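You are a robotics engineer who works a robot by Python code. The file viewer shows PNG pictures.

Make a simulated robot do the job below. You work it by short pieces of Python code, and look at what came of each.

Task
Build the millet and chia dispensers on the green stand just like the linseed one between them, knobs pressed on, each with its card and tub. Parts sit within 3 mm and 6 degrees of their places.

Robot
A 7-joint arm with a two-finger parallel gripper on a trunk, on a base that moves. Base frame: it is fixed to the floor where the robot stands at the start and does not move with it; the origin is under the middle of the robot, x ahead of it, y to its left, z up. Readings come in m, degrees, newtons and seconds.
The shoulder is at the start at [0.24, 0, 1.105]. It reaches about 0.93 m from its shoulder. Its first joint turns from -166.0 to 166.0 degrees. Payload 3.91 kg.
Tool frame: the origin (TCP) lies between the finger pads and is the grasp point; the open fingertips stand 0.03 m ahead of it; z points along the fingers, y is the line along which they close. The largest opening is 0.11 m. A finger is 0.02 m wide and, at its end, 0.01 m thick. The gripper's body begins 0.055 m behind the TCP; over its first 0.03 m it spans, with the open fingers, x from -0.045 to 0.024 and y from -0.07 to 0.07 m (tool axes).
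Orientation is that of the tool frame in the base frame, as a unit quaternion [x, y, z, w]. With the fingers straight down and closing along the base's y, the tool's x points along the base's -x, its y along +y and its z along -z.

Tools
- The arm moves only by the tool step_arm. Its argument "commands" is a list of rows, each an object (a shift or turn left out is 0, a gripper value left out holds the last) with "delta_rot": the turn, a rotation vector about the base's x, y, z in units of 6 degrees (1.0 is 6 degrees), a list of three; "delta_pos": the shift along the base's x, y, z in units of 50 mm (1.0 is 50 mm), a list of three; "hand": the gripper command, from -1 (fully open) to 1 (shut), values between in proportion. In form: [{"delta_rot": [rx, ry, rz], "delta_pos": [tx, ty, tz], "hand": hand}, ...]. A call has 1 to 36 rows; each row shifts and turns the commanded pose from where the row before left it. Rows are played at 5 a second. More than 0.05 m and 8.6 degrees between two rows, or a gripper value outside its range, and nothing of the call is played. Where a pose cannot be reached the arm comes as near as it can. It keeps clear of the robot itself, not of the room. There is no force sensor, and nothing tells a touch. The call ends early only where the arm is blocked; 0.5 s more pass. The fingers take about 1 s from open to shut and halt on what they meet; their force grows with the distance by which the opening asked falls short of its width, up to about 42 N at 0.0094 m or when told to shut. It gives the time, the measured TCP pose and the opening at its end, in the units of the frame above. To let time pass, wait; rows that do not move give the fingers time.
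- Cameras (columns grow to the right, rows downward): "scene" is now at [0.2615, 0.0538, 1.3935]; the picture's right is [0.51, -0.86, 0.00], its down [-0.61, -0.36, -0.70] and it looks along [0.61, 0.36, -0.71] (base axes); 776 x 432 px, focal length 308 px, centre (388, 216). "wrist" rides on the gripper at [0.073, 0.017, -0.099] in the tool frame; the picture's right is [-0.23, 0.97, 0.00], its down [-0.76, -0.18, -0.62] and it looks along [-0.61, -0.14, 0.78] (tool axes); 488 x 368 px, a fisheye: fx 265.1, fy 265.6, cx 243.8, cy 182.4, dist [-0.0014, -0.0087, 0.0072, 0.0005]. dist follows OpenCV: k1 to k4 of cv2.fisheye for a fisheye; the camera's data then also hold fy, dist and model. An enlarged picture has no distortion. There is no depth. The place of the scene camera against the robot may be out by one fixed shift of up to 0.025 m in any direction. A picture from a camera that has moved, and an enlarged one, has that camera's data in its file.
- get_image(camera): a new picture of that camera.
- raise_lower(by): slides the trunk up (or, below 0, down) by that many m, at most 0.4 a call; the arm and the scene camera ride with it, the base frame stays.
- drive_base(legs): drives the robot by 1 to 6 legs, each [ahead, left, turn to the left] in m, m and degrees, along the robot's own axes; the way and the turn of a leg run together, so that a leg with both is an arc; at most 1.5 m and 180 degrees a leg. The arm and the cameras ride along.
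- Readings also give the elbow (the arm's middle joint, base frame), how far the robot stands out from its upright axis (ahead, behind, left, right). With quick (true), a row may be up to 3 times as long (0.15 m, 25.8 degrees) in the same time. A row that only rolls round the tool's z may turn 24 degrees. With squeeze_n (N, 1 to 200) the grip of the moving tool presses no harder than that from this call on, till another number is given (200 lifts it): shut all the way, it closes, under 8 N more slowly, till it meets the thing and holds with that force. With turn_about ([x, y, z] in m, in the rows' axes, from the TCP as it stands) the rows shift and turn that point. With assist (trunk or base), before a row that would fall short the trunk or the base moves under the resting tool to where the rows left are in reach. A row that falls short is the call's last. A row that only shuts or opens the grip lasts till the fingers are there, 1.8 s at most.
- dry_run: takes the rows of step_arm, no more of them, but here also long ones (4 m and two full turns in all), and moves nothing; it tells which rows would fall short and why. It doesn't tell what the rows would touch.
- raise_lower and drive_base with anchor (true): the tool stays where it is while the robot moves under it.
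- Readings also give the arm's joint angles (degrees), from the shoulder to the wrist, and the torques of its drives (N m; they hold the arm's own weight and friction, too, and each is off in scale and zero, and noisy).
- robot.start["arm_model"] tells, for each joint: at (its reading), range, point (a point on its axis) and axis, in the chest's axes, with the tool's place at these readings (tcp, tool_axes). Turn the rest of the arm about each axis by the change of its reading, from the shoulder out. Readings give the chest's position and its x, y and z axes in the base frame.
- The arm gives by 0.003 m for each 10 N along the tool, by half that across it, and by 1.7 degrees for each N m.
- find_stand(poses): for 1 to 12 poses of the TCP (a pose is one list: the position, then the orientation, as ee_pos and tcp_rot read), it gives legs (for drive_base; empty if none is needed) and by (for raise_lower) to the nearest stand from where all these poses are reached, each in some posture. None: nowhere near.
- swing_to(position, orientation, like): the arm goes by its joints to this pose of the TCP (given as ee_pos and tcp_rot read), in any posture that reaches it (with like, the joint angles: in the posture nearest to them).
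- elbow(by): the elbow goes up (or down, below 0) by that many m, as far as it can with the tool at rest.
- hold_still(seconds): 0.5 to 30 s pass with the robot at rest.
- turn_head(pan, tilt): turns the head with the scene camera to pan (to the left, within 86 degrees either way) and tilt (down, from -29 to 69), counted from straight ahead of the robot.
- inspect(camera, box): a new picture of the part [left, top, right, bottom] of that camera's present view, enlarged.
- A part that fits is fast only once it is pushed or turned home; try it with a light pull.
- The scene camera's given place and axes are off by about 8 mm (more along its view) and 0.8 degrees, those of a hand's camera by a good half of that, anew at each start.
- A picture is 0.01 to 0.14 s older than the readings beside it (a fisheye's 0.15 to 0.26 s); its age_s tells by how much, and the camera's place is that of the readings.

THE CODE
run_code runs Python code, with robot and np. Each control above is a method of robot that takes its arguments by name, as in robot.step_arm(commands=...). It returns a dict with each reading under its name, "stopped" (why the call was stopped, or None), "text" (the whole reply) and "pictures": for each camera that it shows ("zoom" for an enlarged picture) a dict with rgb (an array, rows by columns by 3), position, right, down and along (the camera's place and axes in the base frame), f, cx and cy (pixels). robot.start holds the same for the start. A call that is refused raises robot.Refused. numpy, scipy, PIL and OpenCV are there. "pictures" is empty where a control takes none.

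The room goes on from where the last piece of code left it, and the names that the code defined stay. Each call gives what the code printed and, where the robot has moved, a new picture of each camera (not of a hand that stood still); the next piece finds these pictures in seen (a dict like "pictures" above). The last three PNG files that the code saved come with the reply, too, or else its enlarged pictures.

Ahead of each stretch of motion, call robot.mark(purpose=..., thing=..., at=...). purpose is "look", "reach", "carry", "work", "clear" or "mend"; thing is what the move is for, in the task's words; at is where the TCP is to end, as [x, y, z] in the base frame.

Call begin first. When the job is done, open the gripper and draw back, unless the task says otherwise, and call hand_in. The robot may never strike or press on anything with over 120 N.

Request:
begin()

```text
The code runs in /workdir/runs/start0.
t: 0.0
ee_pos: [0.4475, -0.3622, 1.118]
tcp_rot: [0.0, 1.0, 0.0, 0.001]
grip_width: 0.1101
joint angles: [115.8, 100.0, -63.1, 110.0, 109.8, -111.0, 0.4]
joint torques: [-1.05, 13.57, 8.39, -2.25, -0.04, 0.05, 0.01]
elbow: [0.1148, -0.3299, 1.183]
trunk travel left (down, up): [-0.62, 0.062]
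robot x, y, heading: [-0.0013, 0.0006, -0.1]
stands out: [0.492, 0.34, 0.34, 0.432]
chest position: [0.1403, 0.0001, 1.1047]
chest axes: [[1.0, 0.0, 0.0], [0.0, 1.0, 0.0], [0.0, 0.0, 1.0]]
head pan, tilt: [30.5, 45.2]
at 0 s; pictures: scene, wrist
```

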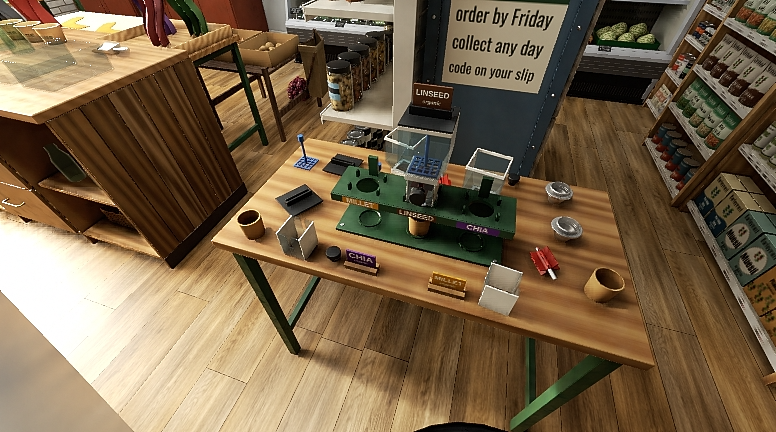

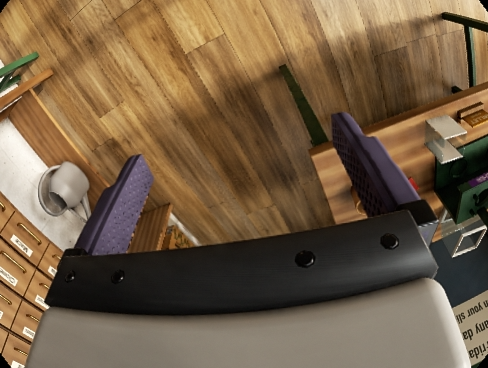

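```python
import json
print({k:v for k,v in robot.start.items() if k not in('pictures','text')})
p=robot.start['pictures']['scene']
print({k:v for k,v in p.items() if k!='rgb'})
r=robot.inspect(camera='scene',box=[320,70,540,280])
print(r['text'])
print({k:v for k,v in r['pictures']['zoom'].items() if k!='rgb'}, r['pictures']['zoom']['rgb'].shape)
r=robot.inspect(camera='scene',box=[220,120,400,290])
r=robot.inspect(camera='scene',box=[420,150,640,330])
```

```text
{'stopped': None, 't': 0.0, 'ee_pos': [0.4475, -0.3622, 1.118], 'tcp_rot': [0.0, 1.0, 0.0, 0.001], 'grip_width': 0.1101, 'joint angles': [115.8, 100.0, -63.1, 110.0, 109.8, -111.0, 0.4], 'joint torques': [-1.05, 13.57, 8.39, -2.25, -0.04, 0.05, 0.01], 'elbow': [0.1148, -0.3299, 1.183], 'trunk travel left (down, up)': [-0.62, 0.062], 'robot x, y, heading': [-0.0013, 0.0006, -0.1], 'stands out': [0.492, 0.34, 0.34, 0.432], 'chest position': [0.1403, 0.0001, 1.1047], 'chest axes': [[1.0, 0.0, 0.0], [0.0, 1.0, 0.0], [0.0, 0.0, 1.0]], 'head pan, tilt': [30.5, 45.2], 'arm_model': {'at': [115.83, 99.98, -63.08, 110.04, 109.78, -111.01, 0.44], 'range': [[-164.0, 164.0], [-66.0, 124.0], [-147.0, 147.0], [2.0, 147.0], [-164.0, 164.0], [-115.0, 115.0], [-172.0, 172.0]], 'point': [[0.1, 0.0, 0.1], [0.1, 0.0, 0.0], [0.0537, -0.0957, 0.0187], [-0.0249, -0.3304, 0.0781], [0.0784, -0.363, 0.1306], [0.3069, -0.3617, 0.2186], [0.3069, -0.3617, 0.1486]], 'axis': [[0.0, 0.0, -1.0], [-0.9001, 0.4357, 0.0], [-0.4291, -0.8865, 0.1732], [-0.3402, 0.3362, 0.8782], [0.9331, 0.0051, 0.3595], [0.0056, -1.0, -0.0003], [0.001, 0.0003, -1.0]], 'slides': [False, False, False, False, False, False, False], 'tcp': [0.3071, -0.3617, 0.0136], 'tool_axes': [[-1.0, 0.0022, -0.001], [0.0022, 1.0, 0.0003], [0.001, 0.0003, -1.0]]}}
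{'position': array([0.2615, 0.0538, 1.3935]), 'right': array([ 0.5069, -0.862 ,  0.    ]), 'down': array([-0.6115, -0.3596, -0.7048]), 'along': array([ 0.6075,  0.3572, -0.7094]), 'f': 308.3, 'cx': 388.0, 'cy': 216.0, 'age_s': 0.02}
2.06 times; it has an f, cx and cy of its own
{'position': array([0.2615, 0.0538, 1.3935]), 'right': array([ 0.5069, -0.862 ,  0.    ]), 'down': array([-0.6115, -0.3596, -0.7048]), 'along': array([ 0.6075,  0.3572, -0.7094]), 'f': 634.2, 'cx': 301.6, 'cy': 300.3, 'age_s': 0.02} (432, 776, 3)
at 0 s; pictures: 002_zoom.png, 003_zoom.png, 004_zoom.png
```

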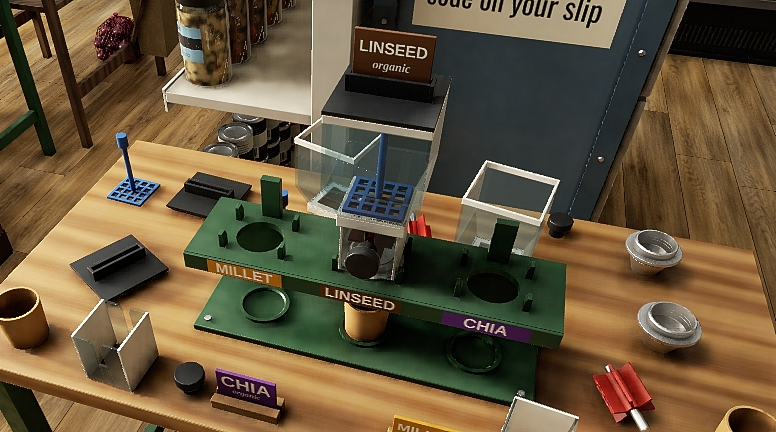

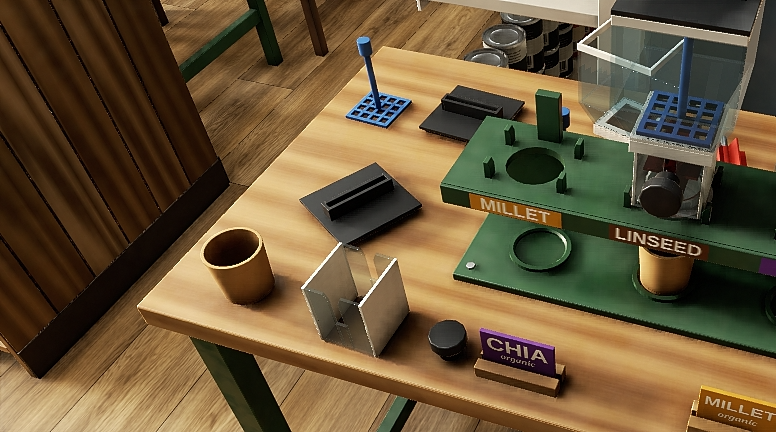

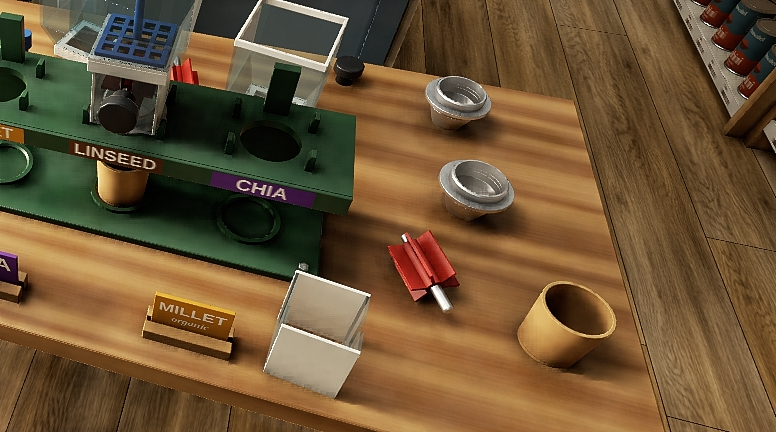

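```python
from PIL import Image
import cv2, os
Z={}
def zoom(name,box,cam='scene',save=True):
    r=robot.inspect(camera=cam,box=box)
    p=r['pictures']['zoom']; Z[name]=p
    if save: Image.fromarray(p['rgb']).save(name+'.png')
    return p
zoom('a',[360,175,480,247]);zoom('b',[360,115,480,187]);zoom('c',[370,72,490,144])
```

```text
at 0 s; pictures: a.png, b.png, c.png
```

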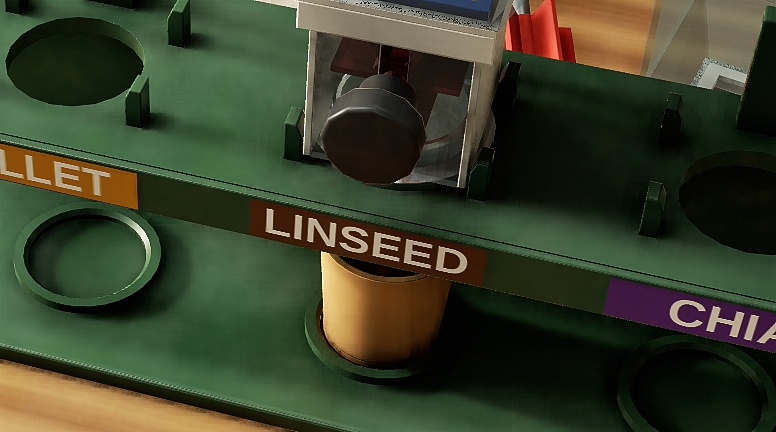

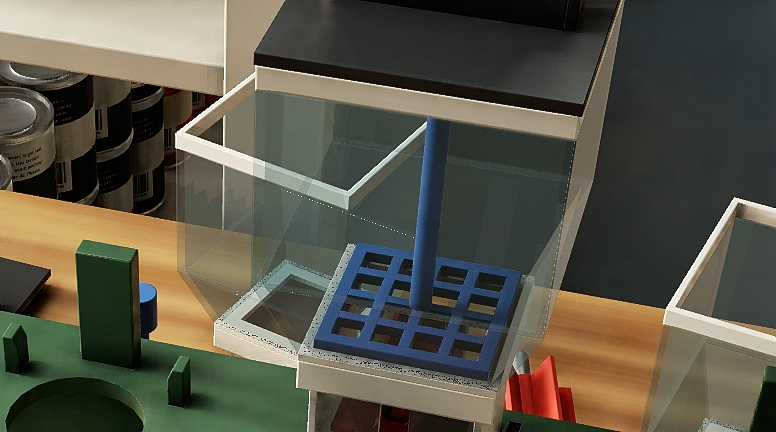

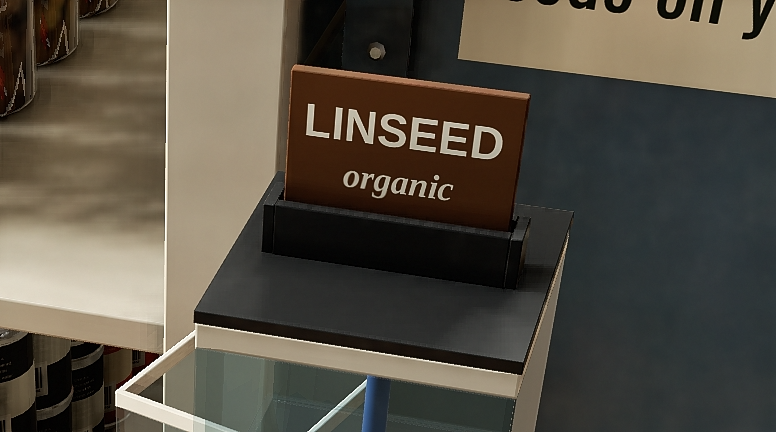

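```python
zoom('a',[235,200,355,272]);zoom('b',[465,250,585,322]);zoom('c',[510,175,630,247])
```

```text
at 0 s; pictures: a.png, b.png, c.png
```

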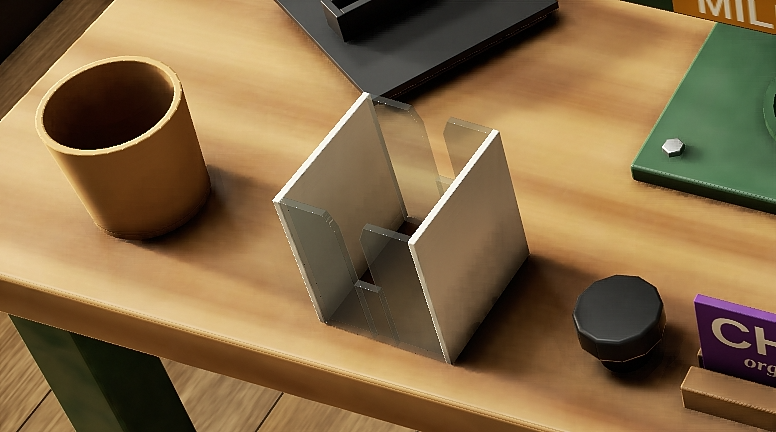

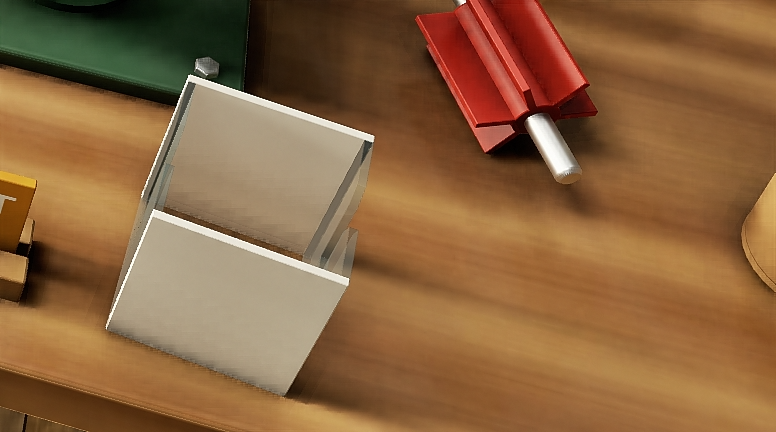

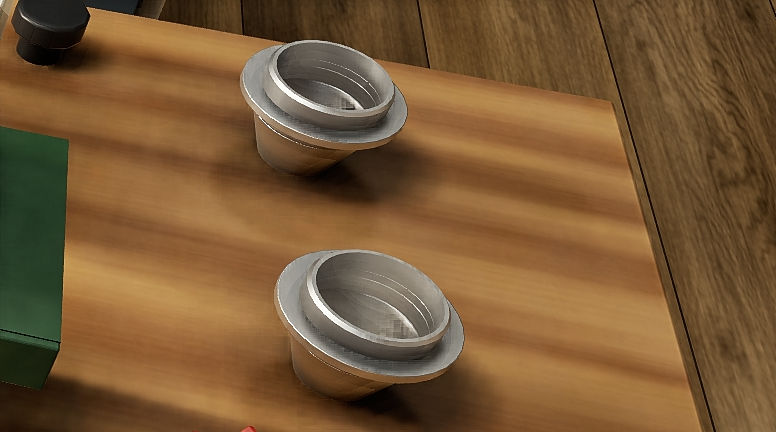

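```python
zoom('a',[275,125,395,197]);zoom('b',[430,140,550,212]);zoom('c',[430,190,550,262])
```

```text
at 0 s; pictures: a.png, b.png, c.png
```

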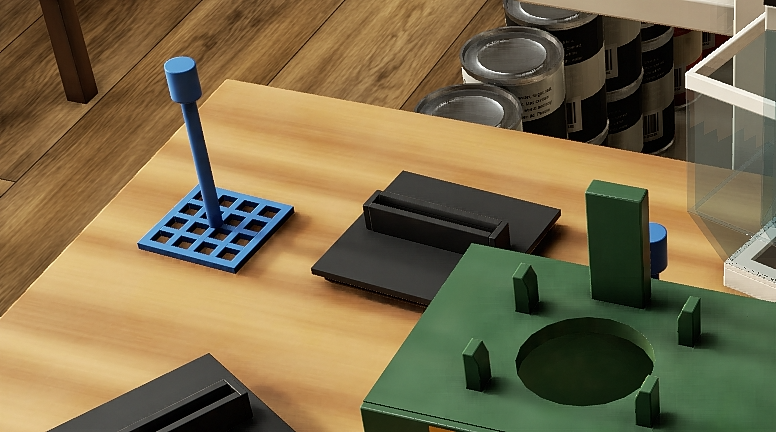

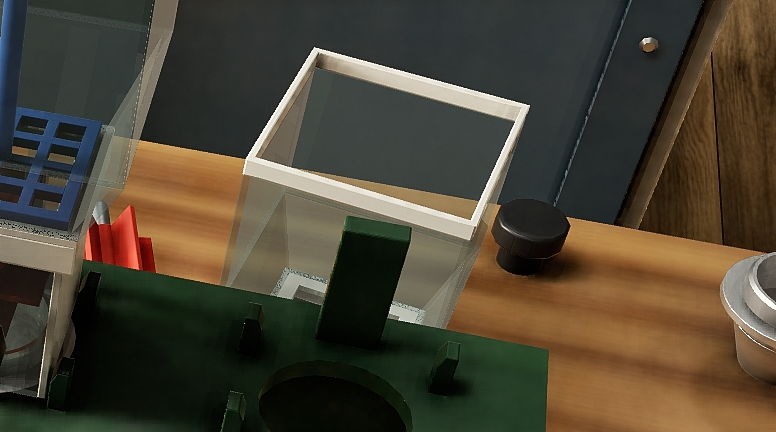

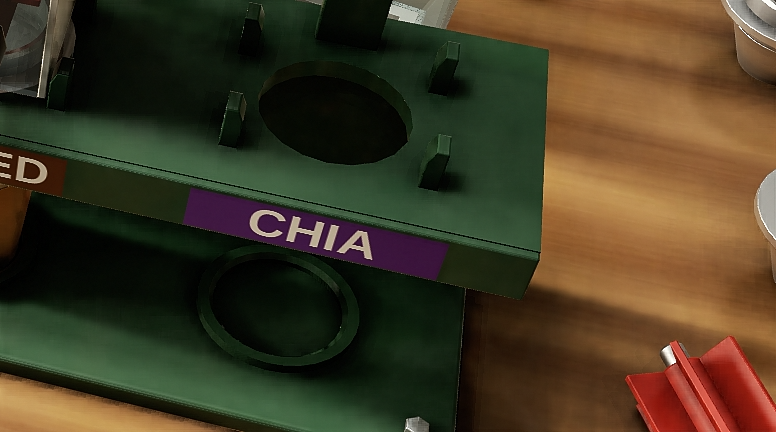

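```python
def ray(p,u,v):
    d=np.array(p['along'])+np.array(p['right'])*(u-p['cx'])/p['f']+np.array(p['down'])*(v-p['cy'])/p['f']
    return np.array(p['position']),d/np.linalg.norm(d)
def onz(p,u,v,z):
    o,d=ray(p,u,v); return o+d*(z-o[2])/d[2]
def proj(p,X):
    X=np.atleast_2d(X)-p['position']; z=X@p['along']
    return np.stack([p['cx']+p['f']*(X@p['right'])/z,p['cy']+p['f']*(X@p['down'])/z],1)
S0=robot.start['pictures']['scene']
zoom('a',[200,225,360,365]);zoom('b',[480,310,680,432]);zoom('c',[200,120,670,382])
```

```text
at 0 s; pictures: a.png, b.png, c.png
```

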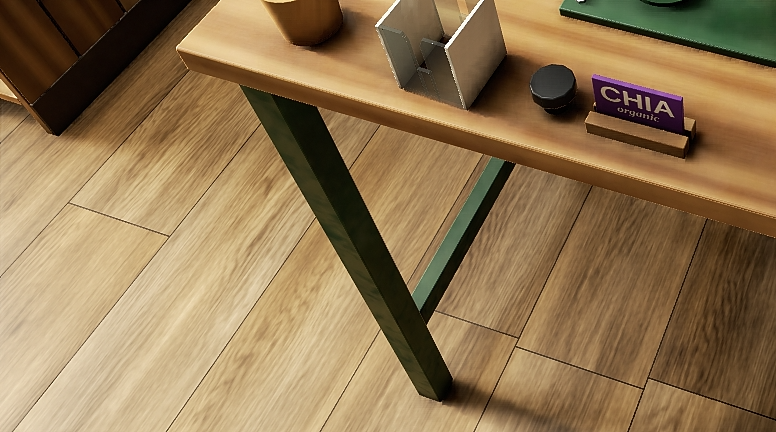

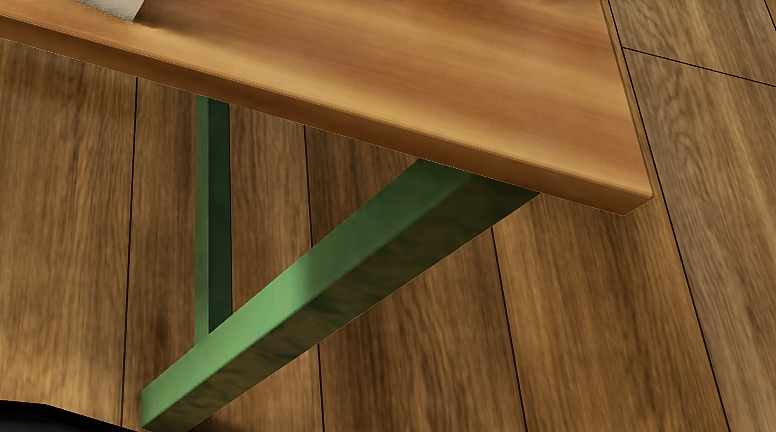

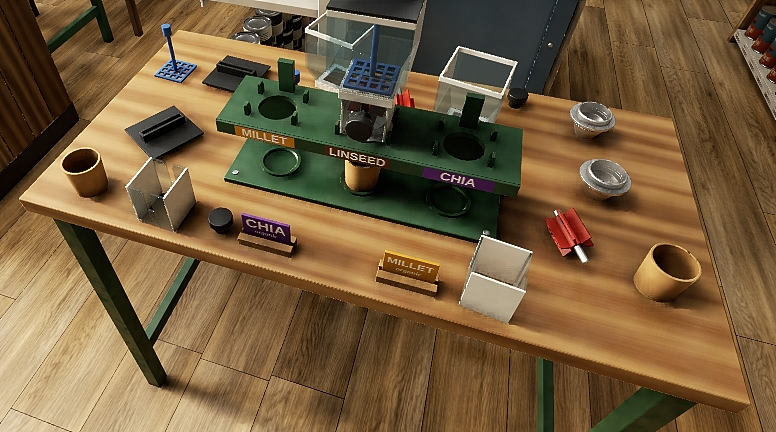

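```python
A=Z['a'];B=Z['b'];C=Z['c']
f1=onz(A,441,401,0); f2=onz(B,141,428,0);print(f1,f2, onz(A,418,392,0),onz(A,453,381,0))
for h in (0.68,0.72,0.76,0.8):
    print(h,[np.round(onz(C,u,v,h),3)[:2] for u,v in [(19,198),(749,402),(672,119),(176,30)]])
```

```text
[0.50904781 0.66310462 0.        ] [ 0.70516748 -0.219294    0.        ] [0.50182896 0.7001954  0.        ] [0.53917369 0.66746274 0.        ]
0.68 [array([0.513, 0.822]), array([ 0.774, -0.327]), array([ 1.368, -0.195]), array([1.104, 0.961])]
0.72 [array([0.499, 0.779]), array([ 0.745, -0.306]), array([ 1.306, -0.181]), array([1.057, 0.91 ])]
0.76 [array([0.484, 0.736]), array([ 0.716, -0.284]), array([ 1.244, -0.167]), array([1.01, 0.86])]
0.8 [array([0.47 , 0.693]), array([ 0.687, -0.263]), array([ 1.182, -0.153]), array([0.962, 0.809])]
at 0 s; pictures: none, as the robot has not moved
```

```python
import pickle
from scipy.spatial.transform import Rotation as Rot
V={}   # stored views
def mosaic(name,box,cam='scene',k=6.0,state=None):
    base=robot.get_image(camera=cam); bp=base['pictures'][cam]
    H,W=bp['rgb'].shape[:2]
    tw,th=W/k,H/k
    x0,y0,x1,y1=box
    nx=int(np.ceil((x1-x0)/(tw*0.96))); ny=int(np.ceil((y1-y0)/(th*0.96)))
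    F=bp['f']*k; CX=(bp['cx']-x0)*k; CY=(bp['cy']-y0)*k
    out=np.zeros((int((y1-y0)*k),int((x1-x0)*k),3),np.uint8)
    for j in range(ny):
        for i in range(nx):
            l=x0+(x1-x0-tw)*(i/(nx-1) if nx>1 else .5); t=y0+(y1-y0-th)*(j/(ny-1) if ny>1 else .5)
            p=robot.inspect(camera=cam,box=[l,t,l+tw,t+th])['pictures']['zoom']
            s=F/p['f']
            M=np.array([[s,0,CX-s*p['cx']],[0,s,CY-s*p['cy']]])
            w=cv2.warpAffine(p['rgb'],M,out.shape[1::-1],flags=cv2.INTER_LINEAR)
            m=cv2.warpAffine(np.full(p['rgb'].shape[:2],255,np.uint8),M,out.shape[1::-1],flags=cv2.INTER_LINEAR)==255
            out[m]=w[m]
    v=dict(rgb=out,position=bp['position'],right=bp['right'],down=bp['down'],along=bp['along'],f=F,cx=CX,cy=CY,cam=cam,state={k_:v_ for k_,v_ in (state or base).items() if k_ not in('pictures','text')})
    V[name]=v; return v
v=mosaic('s0',[200,70,670,380],state=robot.start)
print(v['rgb'].shape, robot.get_image(camera='scene').keys())
Image.fromarray(v['rgb']).resize((1410,930),Image.LANCZOS).save('a.png')
h=0.78
for n,(u,w_) in dict(tubL=(90,183),houL=(165,215),knob1=(221,224),chia=(268,246),millet=(408,281),houR=(492,300),rot1=(570,240),tubR=(662,285),fun1=(598,192),fun2=(586,130),knob2=(516,102),grate1=(175,71),lid1=(236,76),lid2=(165,135),ringL=(281,162),ringR=(448,200),ringM=(362,182)).items():
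    print(n,np.round(onz(C,u,w_,h),3))
```

```text
(1860, 2820, 3) dict_keys(['stopped', 'text', 'taken', 'pictures'])
tubL [0.557 0.643 0.78 ]
houL [0.568 0.493 0.78 ]
knob1 [0.598 0.408 0.78 ]
chia [0.601 0.325 0.78 ]
millet [0.65  0.127 0.78 ]
houR [0.68  0.019 0.78 ]
rot1 [ 0.834 -0.051  0.78 ]
tubR [ 0.82  -0.174  0.78 ]
fun1 [ 0.954 -0.071  0.78 ]
fun2 [ 1.1   -0.029  0.78 ]
knob2 [1.117 0.101 0.78 ]
grate1 [0.864 0.73  0.78 ]
lid1 [0.913 0.612 0.78 ]
lid2 [0.706 0.616 0.78 ]
ringL [0.754 0.401 0.78 ]
ringR [0.817 0.129 0.78 ]
ringM [0.782 0.263 0.78 ]
at 0 s; pictures: a.png
```

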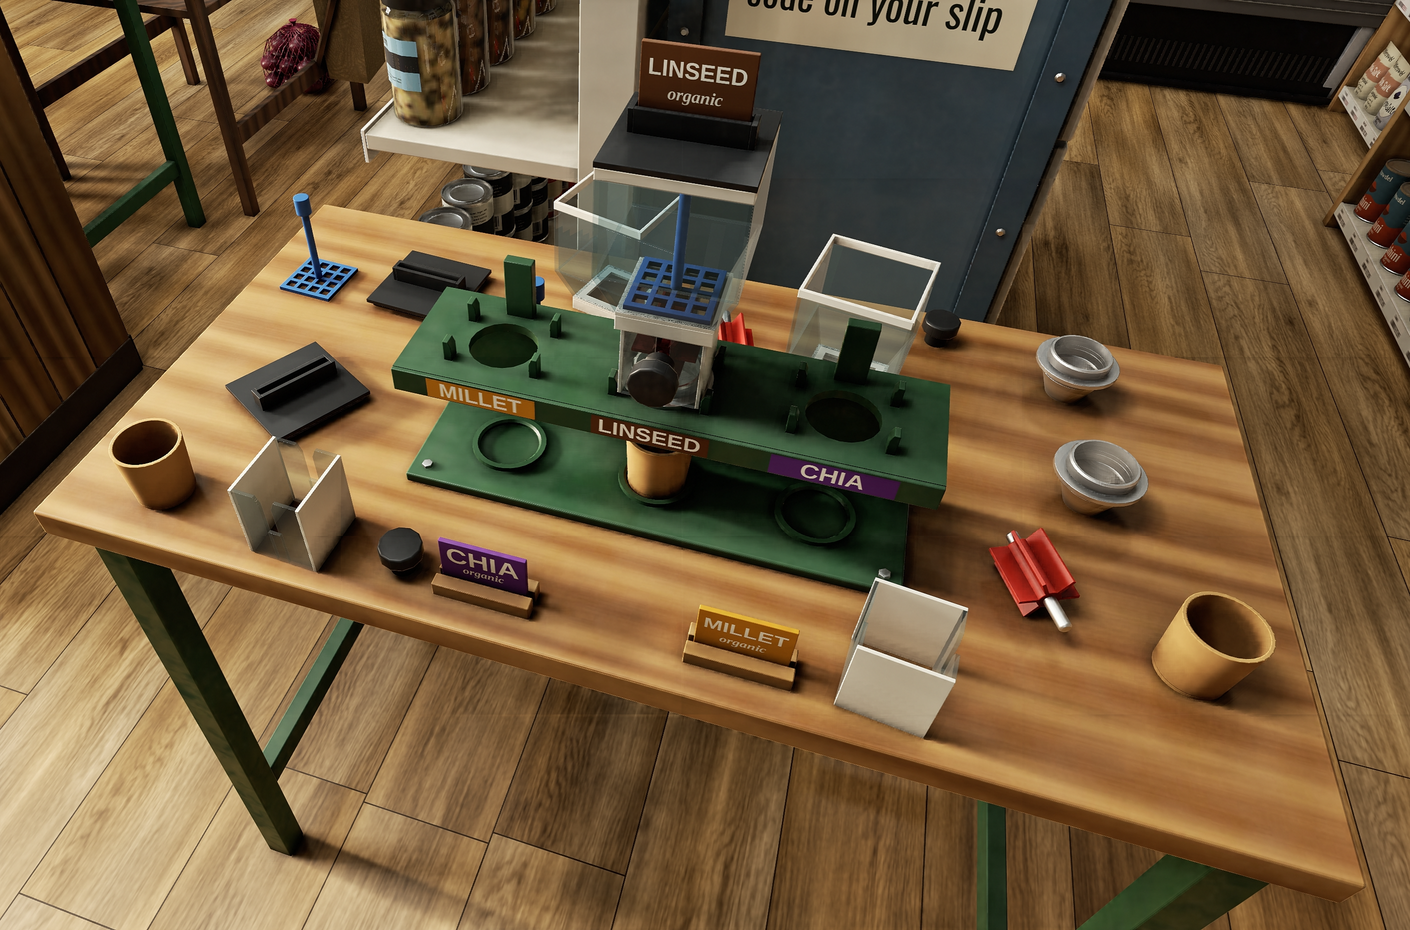

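```python
v=V['s0']
def height_over(p,u,w,xy):
    o,d=ray(p,u,w); t=((np.array(xy[:2])-o[:2])@d[:2])/(d[:2]@d[:2]); return o+t*d
rL=onz(v,1020,882,0.795); rR=onz(v,1630,1024,0.795); print(rL,rR,np.linalg.norm(rL-rR))
print('deck',height_over(v,1006,690,rL),height_over(v,1686,832,rR))
rM=(rL+rR)/2
print('grate',height_over(v,1352,578,rM),'lid',height_over(v,1382,275,rM),'card',height_over(v,1402,92,rM))
AM=robot.start['arm_model']
q0=np.radians(AM['at']); PT=np.array(AM['point']); AX=np.array(AM['axis']); AX/=np.linalg.norm(AX,axis=1)[:,None]
QR=np.radians(np.array(AM['range']))
TA=Rot.from_matrix(np.array(AM['tool_axes']).T).as_matrix()
def rodr(a,t):
    K=np.array([[0,-a[2],a[1]],[a[2],0,-a[0]],[-a[1],a[0],0]]); return np.eye(3)+np.sin(t)*K+(1-np.cos(t))*K@K
def fk(q,full=False):
    R=np.eye(3); t=np.zeros(3); pts=[];axs=[]
    for i in range(7):
        pts.append(R@PT[i]+t); axs.append(R@AX[i])
        Ri=rodr(AX[i],q[i]-q0[i]); ti=PT[i]-Ri@PT[i]
        t=R@ti+t; R=R@Ri
    p=R@np.array(AM['tcp'])+t
    if full: return p,R@TA,np.array(pts),np.array(axs)
    return p,R@TA
print(fk(np.zeros(7),True))
d=robot.dry_run(commands=[{'delta_pos':[2,4,0]}]);print(d)
print(robot.find_stand(poses=[[1.1,-0.03,0.83,0,1,0,0],[0.864,0.73,0.88,0,1,0,0],[0.6,0.325,0.83,0,1,0,0]]))
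```

```text
[0.74582719 0.39553379 0.795     ] [0.80556337 0.12765509 0.795     ] 0.27445839571676733
deck [0.74519038 0.39643277 0.90754489] [0.80551356 0.12802024 0.90727361]
grate [0.77554804 0.26195806 0.99435774] lid [0.77533617 0.2624787  1.11163433] card [0.77543902 0.26222634 1.1693793 ]
(array([ 9.99350426e-02,  6.62345142e-05, -9.24982352e-01]), array([[-9.99999985e-01,  4.93690583e-06, -1.73829068e-04],
       [ 4.92268617e-06,  9.99999997e-01,  8.18028509e-05],
       [ 1.73829472e-04,  8.18019940e-05, -9.99999982e-01]]), array([[ 1.00000000e-01,  0.00000000e+00,  1.00000000e-01],
       [ 1.00000000e-01,  0.00000000e+00,  0.00000000e+00],
       [ 9.99927498e-02,  2.18597964e-05, -1.07943826e-01],
       [ 1.35294539e-01,  4.01260587e-05, -3.60023562e-01],
       [ 1.00039762e-01,  4.17445612e-05, -4.75119177e-01],
       [ 9.99757706e-02,  1.10212422e-04, -7.19982263e-01],
       [ 9.98934654e-02,  9.53998496e-05, -7.89982214e-01]]), array([[ 0.00000000e+00,  0.00000000e+00, -1.00000000e+00],
       [ 6.22634855e-06, -1.00000000e+00,  0.00000000e+00],
       [-1.06649389e-04,  1.51391709e-05, -9.99999994e-01],
       [ 6.59833496e-05, -9.99999996e-01, -5.79060155e-05],
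       [-1.26260700e-04,  7.09980535e-05, -9.99999990e-01],
       [ 1.15396879e-04, -9.99999989e-01, -8.85228574e-05],
       [-1.74159062e-04,  8.29028503e-05, -9.99999981e-01]]))
{'stopped': None, 'text': 'every row is in reach', 'every row is in reach': '', 'pictures': {}}
{'stopped': None, 'text': 'legs: None\nby: None', 'legs': None, 'by': None, 'pictures': {}}
at 0 s; pictures: scene, wrist
```

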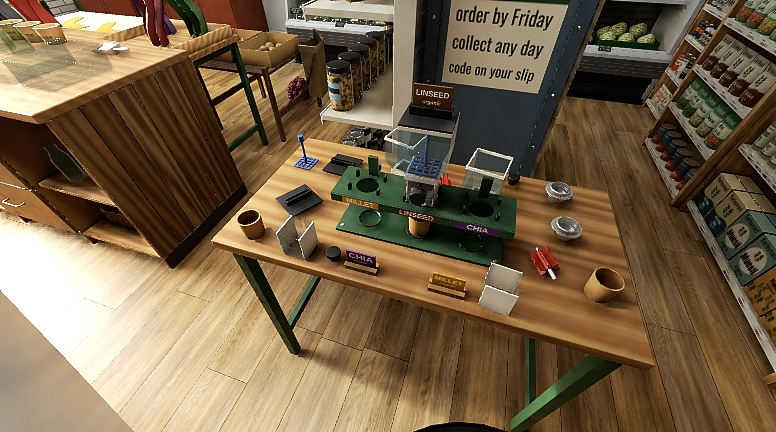

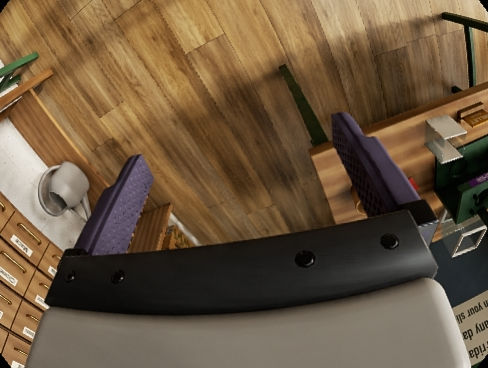

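```python
Ry=lambda a:Rot.from_euler('y',a).as_matrix()
Rz=lambda a:Rot.from_euler('z',a).as_matrix()
Rx=lambda a:Rot.from_euler('x',a).as_matrix()
rad=np.radians; deg=np.degrees
R0=np.diag([-1.,1,-1])
EO=0.0353
def ry(a): c,s=np.cos(a),np.sin(a); return np.array([[c,0,s],[0,1,0],[-s,0,c]])
def rz(a): c,s=np.cos(a),np.sin(a); return np.array([[c,-s,0],[s,c,0],[0,0,1]])
def rx(a): c,s=np.cos(a),np.sin(a); return np.array([[1,0,0],[0,c,-s],[0,s,c]])
def wrap(a): return (a+np.pi)%(2*np.pi)-np.pi
SH=np.array([0.1,0,0])
def ik_all(p,R,npsi=72):
    # chest frame; returns list of (q, elbow)
    W=p-R[:,2]*0.205-SH; D=np.linalg.norm(W)
    L=np.hypot(0.36,EO); b=np.arctan2(EO,0.36)
    if D>2*L*np.cos((rad(2)-2*b)/2) and D>2*L: return []
    if D>2*L: return []
    q4=2*np.arccos(D/(2*L))+2*b
    if not(QR[3,0]<=q4<=QR[3,1]): return []
    e=np.array([EO,0,-.36]); w=e+ry(-q4)@np.array([-EO,0,-.36])
    Ra=Rot.align_vectors([W],[w])[0].as_matrix(); out=[]
    for psi in np.linspace(-np.pi,np.pi,npsi,endpoint=False):
        R3=rodr(W/D,psi)@Ra
        for s in (1,-1):
            b2=s*np.arccos(np.clip(R3[2,2],-1,1)); a1=np.arctan2(s*R3[1,2],s*R3[0,2]); a3=np.arctan2(s*R3[2,1],-s*R3[2,0])
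            qa=np.array([-a1,-b2,-a3])
            if np.any(qa<QR[:3,0]) or np.any(qa>QR[:3,1]): continue
            M=(R3@ry(-q4)).T@R@R0.T
            for s2 in (1,-1):
                b6=s2*np.arccos(np.clip(M[2,2],-1,1)); a5=np.arctan2(s2*M[1,2],s2*M[0,2]); a7=np.arctan2(s2*M[2,1],-s2*M[2,0])
                qb=np.array([-a5,-b6,-a7])
                if np.any(qb<QR[4:,0]) or np.any(qb>QR[4:,1]): continue
                out.append((np.r_[qa,q4,qb],SH+R3@e))
    return out
p,R=fk(q0); s=ik_all(p,R,360); b=min(s,key=lambda x:np.abs(x[0]-q0).max()); print(deg(b[0]).round(1),b[1])
for q4 in (2,11,90,147): 
    e=np.array([EO,0,-.36]); print(q4,np.linalg.norm(e+ry(-rad(q4))@np.array([-EO,0,-.36])))
def down(yaw): return rz(rad(yaw))@R0
def horiz(pitch,roll=0,yaw=0): return rz(rad(yaw))@ry(rad(-(90-pitch)))@R0@rz(rad(roll))
print(horiz(0).round(2))
tests=dict(fun2=((.247,-.354,.83),down(0)),knob2=((.292,-.231,.81),down(0)),grate1=((.181,.438,.87),down(0)),chia=((-.163,.1,.84),down(0)),hou=((-.152,-.216,.85),down(0)),
 grateUpL=((0,.137,1.22),down(0)),grateUpR=((0,-.137,1.22),down(0)),knobL=((-.07,.137,.95),horiz(0,180)),knobR=((-.07,-.137,.95),horiz(0,180)),knobL0=((-.13,.137,.95),horiz(0,180)),knobR0=((-.13,-.137,.95),horiz(0,180)),
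 tubL=((-.12,.137,.84),horiz(15,180)),tubR=((-.12,-.137,.84),horiz(15,180)))
for bx in (-.56,-.6,-.66,-.75):
    print(bx,{k:len(ik_all(np.array(p)-np.array([bx+.14,0,1.165]),R)) for k,(p,R) in tests.items()})
```

```text
[ 116.   100.2  -63.3  110.   109.9 -110.8    0.4] [-0.0254631  -0.32983974  0.07944084]
2 0.7211224804070739
11 0.7234519729522965
90 0.5590386212060845
147 0.2721837214685188
[[-0.  0.  1.]
 [ 0.  1.  0.]
 [-1.  0. -0.]]
-0.56 {'fun2': 112, 'knob2': 95, 'grate1': 130, 'chia': 0, 'hou': 82, 'grateUpL': 24, 'grateUpR': 24, 'knobL': 0, 'knobR': 0, 'knobL0': 0, 'knobR0': 0, 'tubL': 40, 'tubR': 40}
-0.6 {'fun2': 111, 'knob2': 98, 'grate1': 113, 'chia': 0, 'hou': 88, 'grateUpL': 24, 'grateUpR': 24, 'knobL': 0, 'knobR': 0, 'knobL0': 0, 'knobR0': 0, 'tubL': 50, 'tubR': 50}
-0.66 {'fun2': 0, 'knob2': 0, 'grate1': 0, 'chia': 90, 'hou': 88, 'grateUpL': 24, 'grateUpR': 24, 'knobL': 110, 'knobR': 110, 'knobL0': 0, 'knobR0': 0, 'tubL': 79, 'tubR': 79}
-0.75 {'fun2': 0, 'knob2': 0, 'grate1': 0, 'chia': 98, 'hou': 92, 'grateUpL': 26, 'grateUpR': 26, 'knobL': 148, 'knobR': 148, 'knobL0': 122, 'knobR0': 122, 'tubL': 128, 'tubR': 128}
at 0 s; pictures: none, as the robot has not moved
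```

```python
def show(r): print({k:r[k] for k in r if k in('stopped','t','ee_pos','tcp_rot','grip_width','joint angles','elbow','robot x, y, heading','chest position','trunk travel left (down, up)','stands out')})
mosaic('w0',[0,0,488,368],cam='wrist',k=3.0,state=robot.start) if False else None
robot.mark(purpose='reach',thing='funnel',at=[0.725,-0.12,1.17])
r=robot.raise_lower(by=0.055); show(r)
r=robot.drive_base(legs=[[0.2235,0.111,12.6]]); show(r)
r=robot.turn_head(pan=0,tilt=55); show(r); print(r['text']); ST=r
```

```text
{'stopped': None, 't': 1.3, 'ee_pos': [0.4466, -0.3621, 1.1724], 'tcp_rot': [0.0, 1.0, 0.0, 0.001], 'grip_width': 0.1101, 'joint angles': [115.8, 99.8, -63.1, 110.1, 109.6, -111.1, 0.5], 'elbow': [0.1172, -0.3293, 1.2385], 'trunk travel left (down, up)': [-0.675, 0.007], 'robot x, y, heading': [-0.0013, 0.0006, -0.1], 'stands out': [0.492, 0.34, 0.34, 0.432], 'chest position': [0.1397, 0.0005, 1.1602]}
{'stopped': None, 't': 3.4, 'ee_pos': [0.7179, -0.1285, 1.1733], 'tcp_rot': [-0.104, 0.995, 0.0, 0.0], 'grip_width': 0.1101, 'joint angles': [115.8, 99.8, -63.1, 110.1, 109.6, -111.1, 0.5], 'elbow': [0.3874, -0.1677, 1.2372], 'trunk travel left (down, up)': [-0.675, 0.007], 'robot x, y, heading': [0.2027, 0.1341, 12.1], 'stands out': [0.492, 0.34, 0.34, 0.432], 'chest position': [0.3414, 0.161, 1.1604]}
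{'stopped': None, 't': 4.7, 'ee_pos': [0.718, -0.1284, 1.1735], 'tcp_rot': [-0.104, 0.995, 0.0, 0.001], 'grip_width': 0.1101, 'joint angles': [115.8, 99.8, -63.1, 110.1, 109.6, -111.1, 0.5], 'elbow': [0.3873, -0.1684, 1.2373], 'trunk travel left (down, up)': [-0.675, 0.007], 'robot x, y, heading': [0.2031, 0.1344, 12.1], 'stands out': [0.492, 0.34, 0.34, 0.432], 'chest position': [0.3415, 0.1611, 1.1604]}
t: 4.7
ee_pos: [0.718, -0.1284, 1.1735]
tcp_rot: [-0.104, 0.995, 0.0, 0.001]
grip_width: 0.1101
joint angles: [115.8, 99.8, -63.1, 110.1, 109.6, -111.1, 0.5]
joint torques: [-1.29, 13.88, 8.3, -2.35, -0.04, 0.02, -0.02]
elbow: [0.3873, -0.1684, 1.2373]
trunk travel left (down, up): [-0.675, 0.007]
robot x, y, heading: [0.2031, 0.1344, 12.1]
stands out: [0.492, 0.34, 0.34, 0.432]
chest position: [0.3415, 0.1611, 1.1604]
chest axes: [[0.9777, 0.2101, 0.0], [-0.2101, 0.9777, 0.0], [0.0, 0.0, 1.0]]
head pan, tilt: [-0.1, 54.9]
at 5 s; pictures: scene, wrist
```

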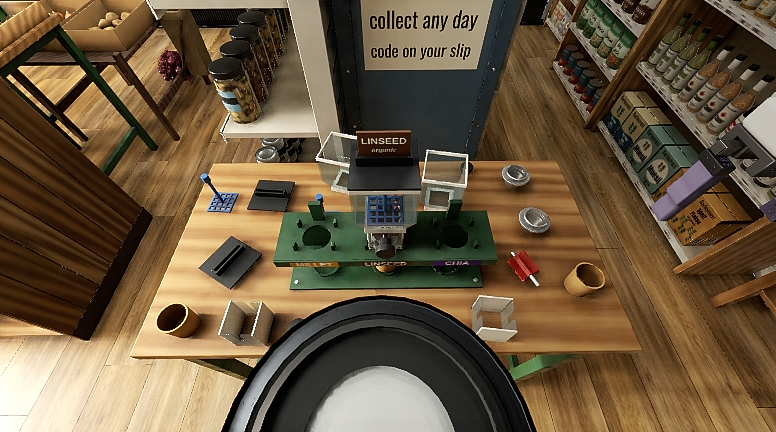

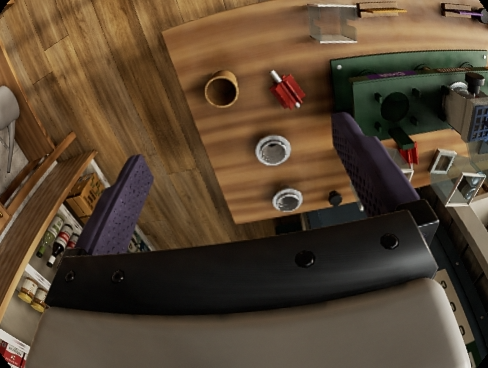

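```python
v=mosaic('s1',[120,110,776,370],state=ST)
print({k:v[k] for k in v if k not in('rgb','state')})
Image.fromarray(v['rgb'][:, :3200]).resize((1600,780),Image.LANCZOS).save('a.png')
print({k:x for k,x in seen['wrist'].items() if k!='rgb'})
r=robot.inspect(camera='wrist',box=[200,50,360,220]); print(r['text']); p=r['pictures']['zoom']; print({k:x for k,x in p.items() if k!='rgb'},p['rgb'].shape)
Image.fromarray(p['rgb']).save('b.png')
r=robot.inspect(camera='wrist',box=[400,60,481,121]); print(r['text']); p=r['pictures']['zoom']; print({k:x for k,x in p.items() if k!='rgb'},p['rgb'].shape)
Image.fromarray(p['rgb']).save('c.png')
```

```text
{'position': array([0.4616, 0.1874, 1.4321]), 'right': array([ 0.2091, -0.9779,  0.    ]), 'down': array([-0.8001, -0.1711, -0.5749]), 'along': array([ 0.5622,  0.1202, -0.8182]), 'f': 1849.8000000000002, 'cx': 1608.0, 'cy': 636.0, 'cam': 'scene'}
{'position': array([ 0.6419, -0.1259,  1.2724]), 'right': array([1.910e-02, 9.998e-01, 1.000e-04]), 'down': array([ 0.7808, -0.015 ,  0.6245]), 'along': array([ 0.6244, -0.012 , -0.781 ]), 'f': 265.1, 'cx': 243.8, 'cy': 182.4, 'fy': 265.6, 'dist': array([-0.0014, -0.0087,  0.0072,  0.0005]), 'model': 'fisheye', 'age_s': 0.237}
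2.48 times; it has an f, cx and cy of its own
{'position': array([ 0.6419, -0.1259,  1.2724]), 'right': array([1.910e-02, 9.998e-01, 1.000e-04]), 'down': array([ 0.7808, -0.015 ,  0.6245]), 'along': array([ 0.6244, -0.012 , -0.781 ]), 'f': 658.4, 'cx': 133.5, 'cy': 387.4, 'age_s': 0.237} (488, 488, 3)
2.53 times; it has an f, cx and cy of its own
{'position': array([ 0.6419, -0.1259,  1.2724]), 'right': array([1.910e-02, 9.998e-01, 1.000e-04]), 'down': array([ 0.7808, -0.015 ,  0.6245]), 'along': array([ 0.6244, -0.012 , -0.781 ]), 'f': 670.8, 'cx': -459.2, 'cy': 577.7, 'age_s': 0.237} (488, 488, 3)
at 5 s; pictures: a.png, b.png, c.png
```

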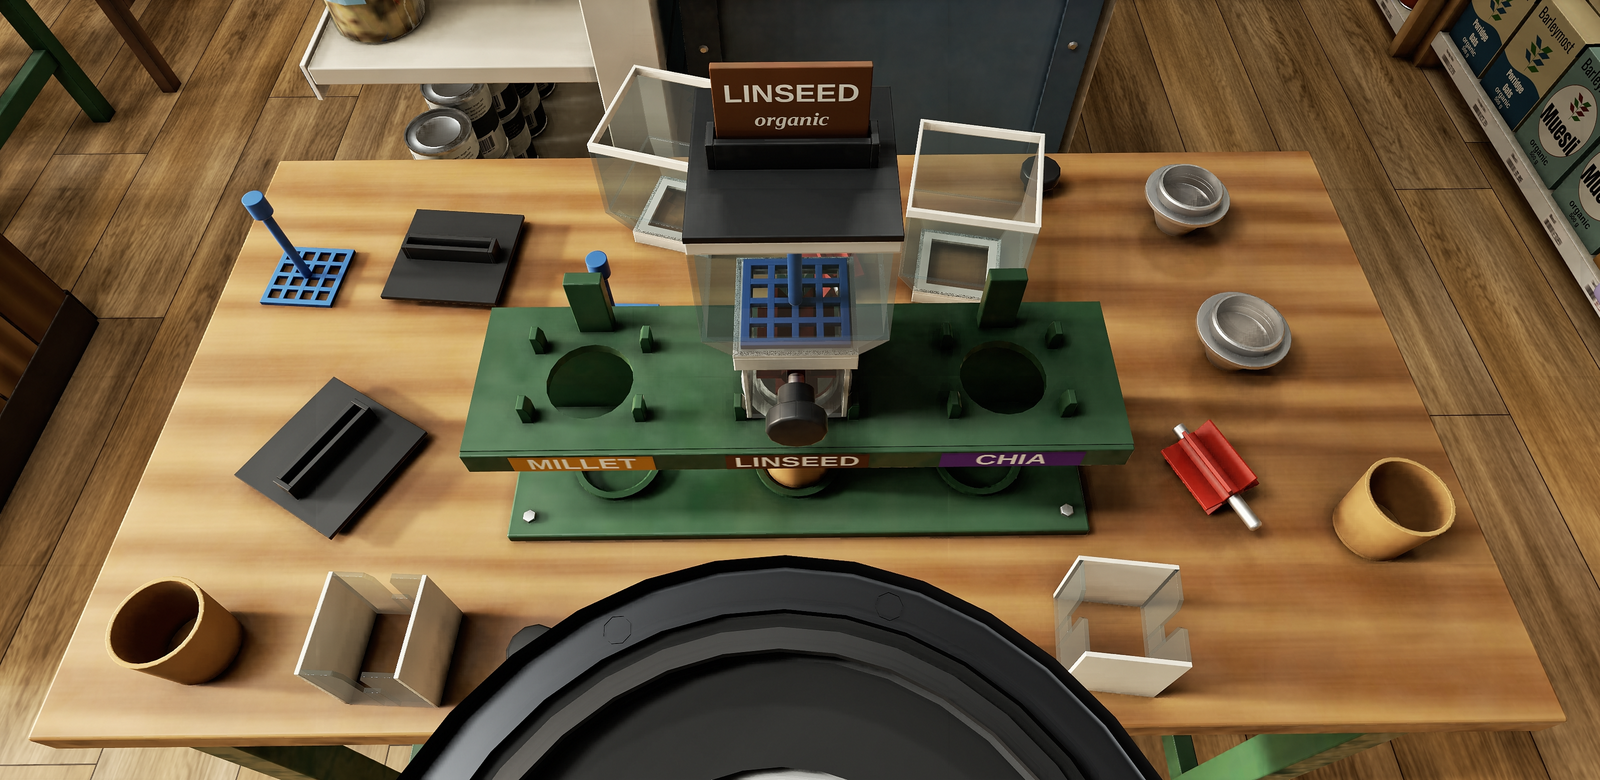

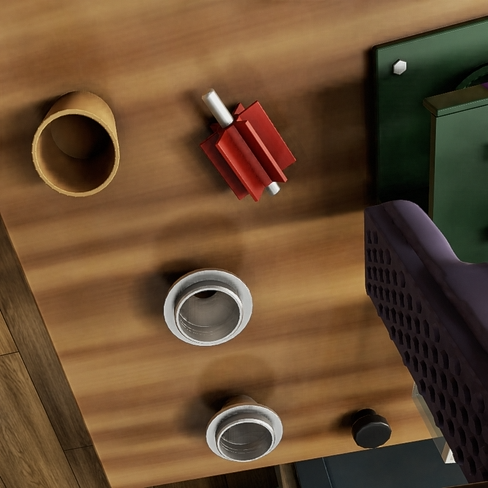

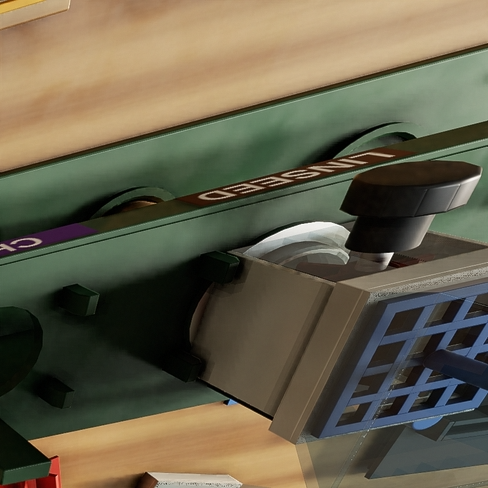

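```python
from PIL import ImageDraw
def fish(p,x,y):
    r=np.hypot(x,y); th=np.arctan(r); k=p['dist']; td=th*(1+k[0]*th**2+k[1]*th**4+k[2]*th**6+k[3]*th**8); s=np.where(r>1e-9,td/np.maximum(r,1e-9),1)
    return p['cx']+p['f']*x*s,p['cy']+p['fy']*y*s
def wmosaic(name,state,nb=(-1.0,-0.85,1.0,0.35),F=1200.):
    bp=robot.get_image(camera='wrist')['pictures']['wrist']
    x0,y0,x1,y1=nb; CX=-x0*F; CY=-y0*F
    out=np.zeros((int((y1-y0)*F),int((x1-x0)*F),3),np.uint8); cov=np.zeros(out.shape[:2],bool)
    t=488/F*0.8
    nx=int(np.ceil((x1-x0)/t)); ny=int(np.ceil((y1-y0)/t)); fs=[]
    for j in range(ny):
        for i in range(nx):
            xa=x0+(x1-x0)*i/nx; xb=x0+(x1-x0)*(i+1)/nx; ya=y0+(y1-y0)*j/ny; yb=y0+(y1-y0)*(j+1)/ny
            gx,gy=np.meshgrid(np.linspace(xa,xb,3),np.linspace(ya,yb,3)); U,W_=fish(bp,gx,gy)
            box=[max(U.min(),0),max(W_.min(),0),min(U.max(),488),min(W_.max(),368)]
            if box[2]-box[0]<8 or box[3]-box[1]<8: continue
            try: p=robot.inspect(camera='wrist',box=[float(b) for b in box])['pictures']['zoom']
            except robot.Refused as e: print(e); continue
            s=F/p['f']; fs.append(p['f'])
            M=np.array([[s,0,CX-s*p['cx']],[0,s,CY-s*p['cy']]])
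            w=cv2.warpAffine(p['rgb'],M,out.shape[1::-1],flags=cv2.INTER_LINEAR)
            m=cv2.warpAffine(np.full(p['rgb'].shape[:2],255,np.uint8),M,out.shape[1::-1],flags=cv2.INTER_LINEAR)==255
            core=np.zeros_like(m); core[int((ya-y0)*F):int((yb-y0)*F)+1,int((xa-x0)*F):int((xb-x0)*F)+1]=True
            m&=(core|~cov); out[m]=w[m]; cov|=m
    v=dict(rgb=out,position=bp['position'],right=bp['right'],down=bp['down'],along=bp['along'],f=F,cx=CX,cy=CY,cam='wrist',state={k_:v_ for k_,v_ in state.items() if k_ not in('pictures','text')})
    V[name]=v; return v
import time
t0=time.time(); v=wmosaic('w1',ST,nb=(-0.7,-0.95,1.4,0.3)); print(time.time()-t0,v['rgb'].shape)
def save(v,fn,box=None,s=0.5):
    im=Image.fromarray(v['rgb'])
    if box: im=im.crop(box)
    im.resize((int(im.width*s),int(im.height*s)),Image.LANCZOS).save(fn)
save(v,'a.png',s=0.6)
print(robot.get_image(camera='scene')['text'])
```

```text
35.05840086936951 (1500, 2519, 3)
taken
at 5 s; pictures: a.png
```

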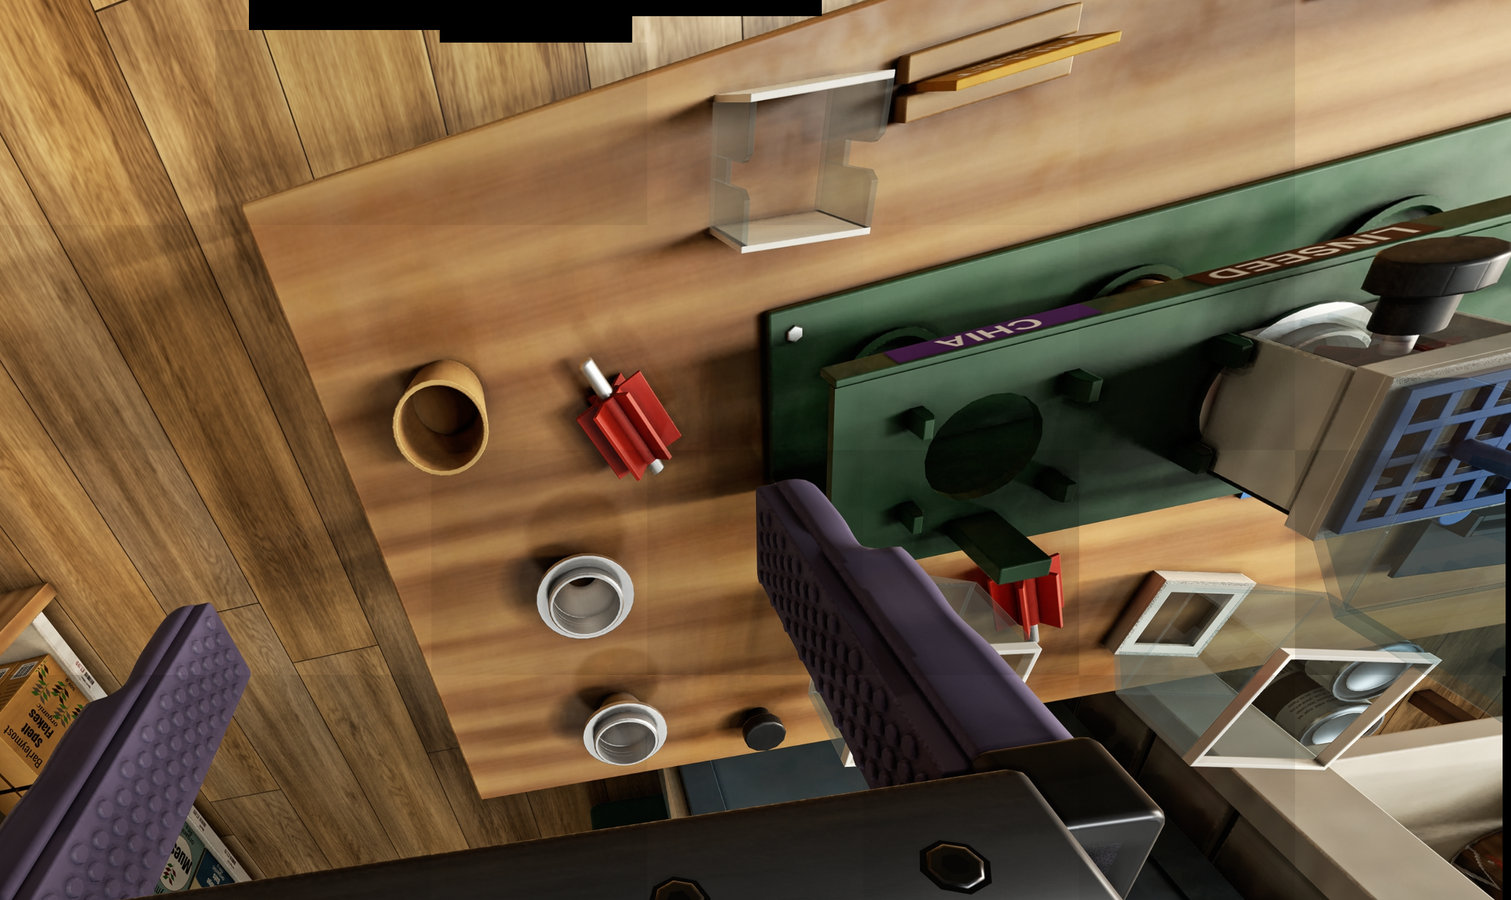

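```python
def bright(a,g):
    return a if g==1 else (255*(a/255.)**g).astype(np.uint8)
def montage(items,fn,half=24,s=4,cols=8,g=0.7):
    # items: (view,label,u,v); tile centre = (u,v); ticks every 5 px
    T=2*half*s; rows=int(np.ceil(len(items)/cols)); im=Image.new('RGB',(cols*(T+4),rows*(T+4)),'white'); d=ImageDraw.Draw(im)
    for k,(vn,lab,u,w) in enumerate(items):
        M=np.array([[s,0,T/2-s*u],[0,s,T/2-s*w]],float)
        c=bright(cv2.warpAffine(V[vn]['rgb'],M,(T,T),flags=cv2.INTER_CUBIC),g)
        x,y=(k%cols)*(T+4),(k//cols)*(T+4); im.paste(Image.fromarray(c),(x,y))
        cx,cy=x+T/2,y+T/2
        for a,b in((3,10),(-3,-10)):
            d.line([cx+a,cy,cx+b,cy],fill=(255,0,255)); d.line([cx,cy+a,cx,cy+b],fill=(255,0,255))
        d.text((x+2,y+1),f'{vn} {lab}',fill=(255,255,0),stroke_width=1,stroke_fill=(0,0,0))
    im.save(fn)
OBS={}
def add(vn,sc,**kw):
    for k,(u,w) in kw.items(): OBS[(vn,k)]=np.array([u*sc,w*sc],float)
add('s0',2,tFL=(34,513),tFR=(1364,885),tBR=(1222,366),tBL=(325,205),bL=(428,463),bR=(884,573),dFL=(392,366),dFR=(946,490),dBR=(950,385),dBL=(446,286),cTL=(642,39),cTR=(760,53),lFL=(594,162),lFR=(758,186),lBR=(782,112))
add('s1',2,tFL=(29,739),tFR=(1565,719),tBR=(1310,152),tBL=(280,161),bL=(529,516),bR=(1067,510),dFL=(460,452),dFR=(1133,445),dBR=(1100,301),dBL=(492,308),cTL=(709,62),cTR=(873,61),lFL=(682,238),lFR=(904,236),lBR=(891,86))
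add('w1',1/.6,tFR=(243,204),tBR=(482,799),bR=(796,333),dFR=(835,382))
montage([(k[0],k[1],*x) for k,x in OBS.items()],'a.png')
```

```text
at 5 s; pictures: a.png
```

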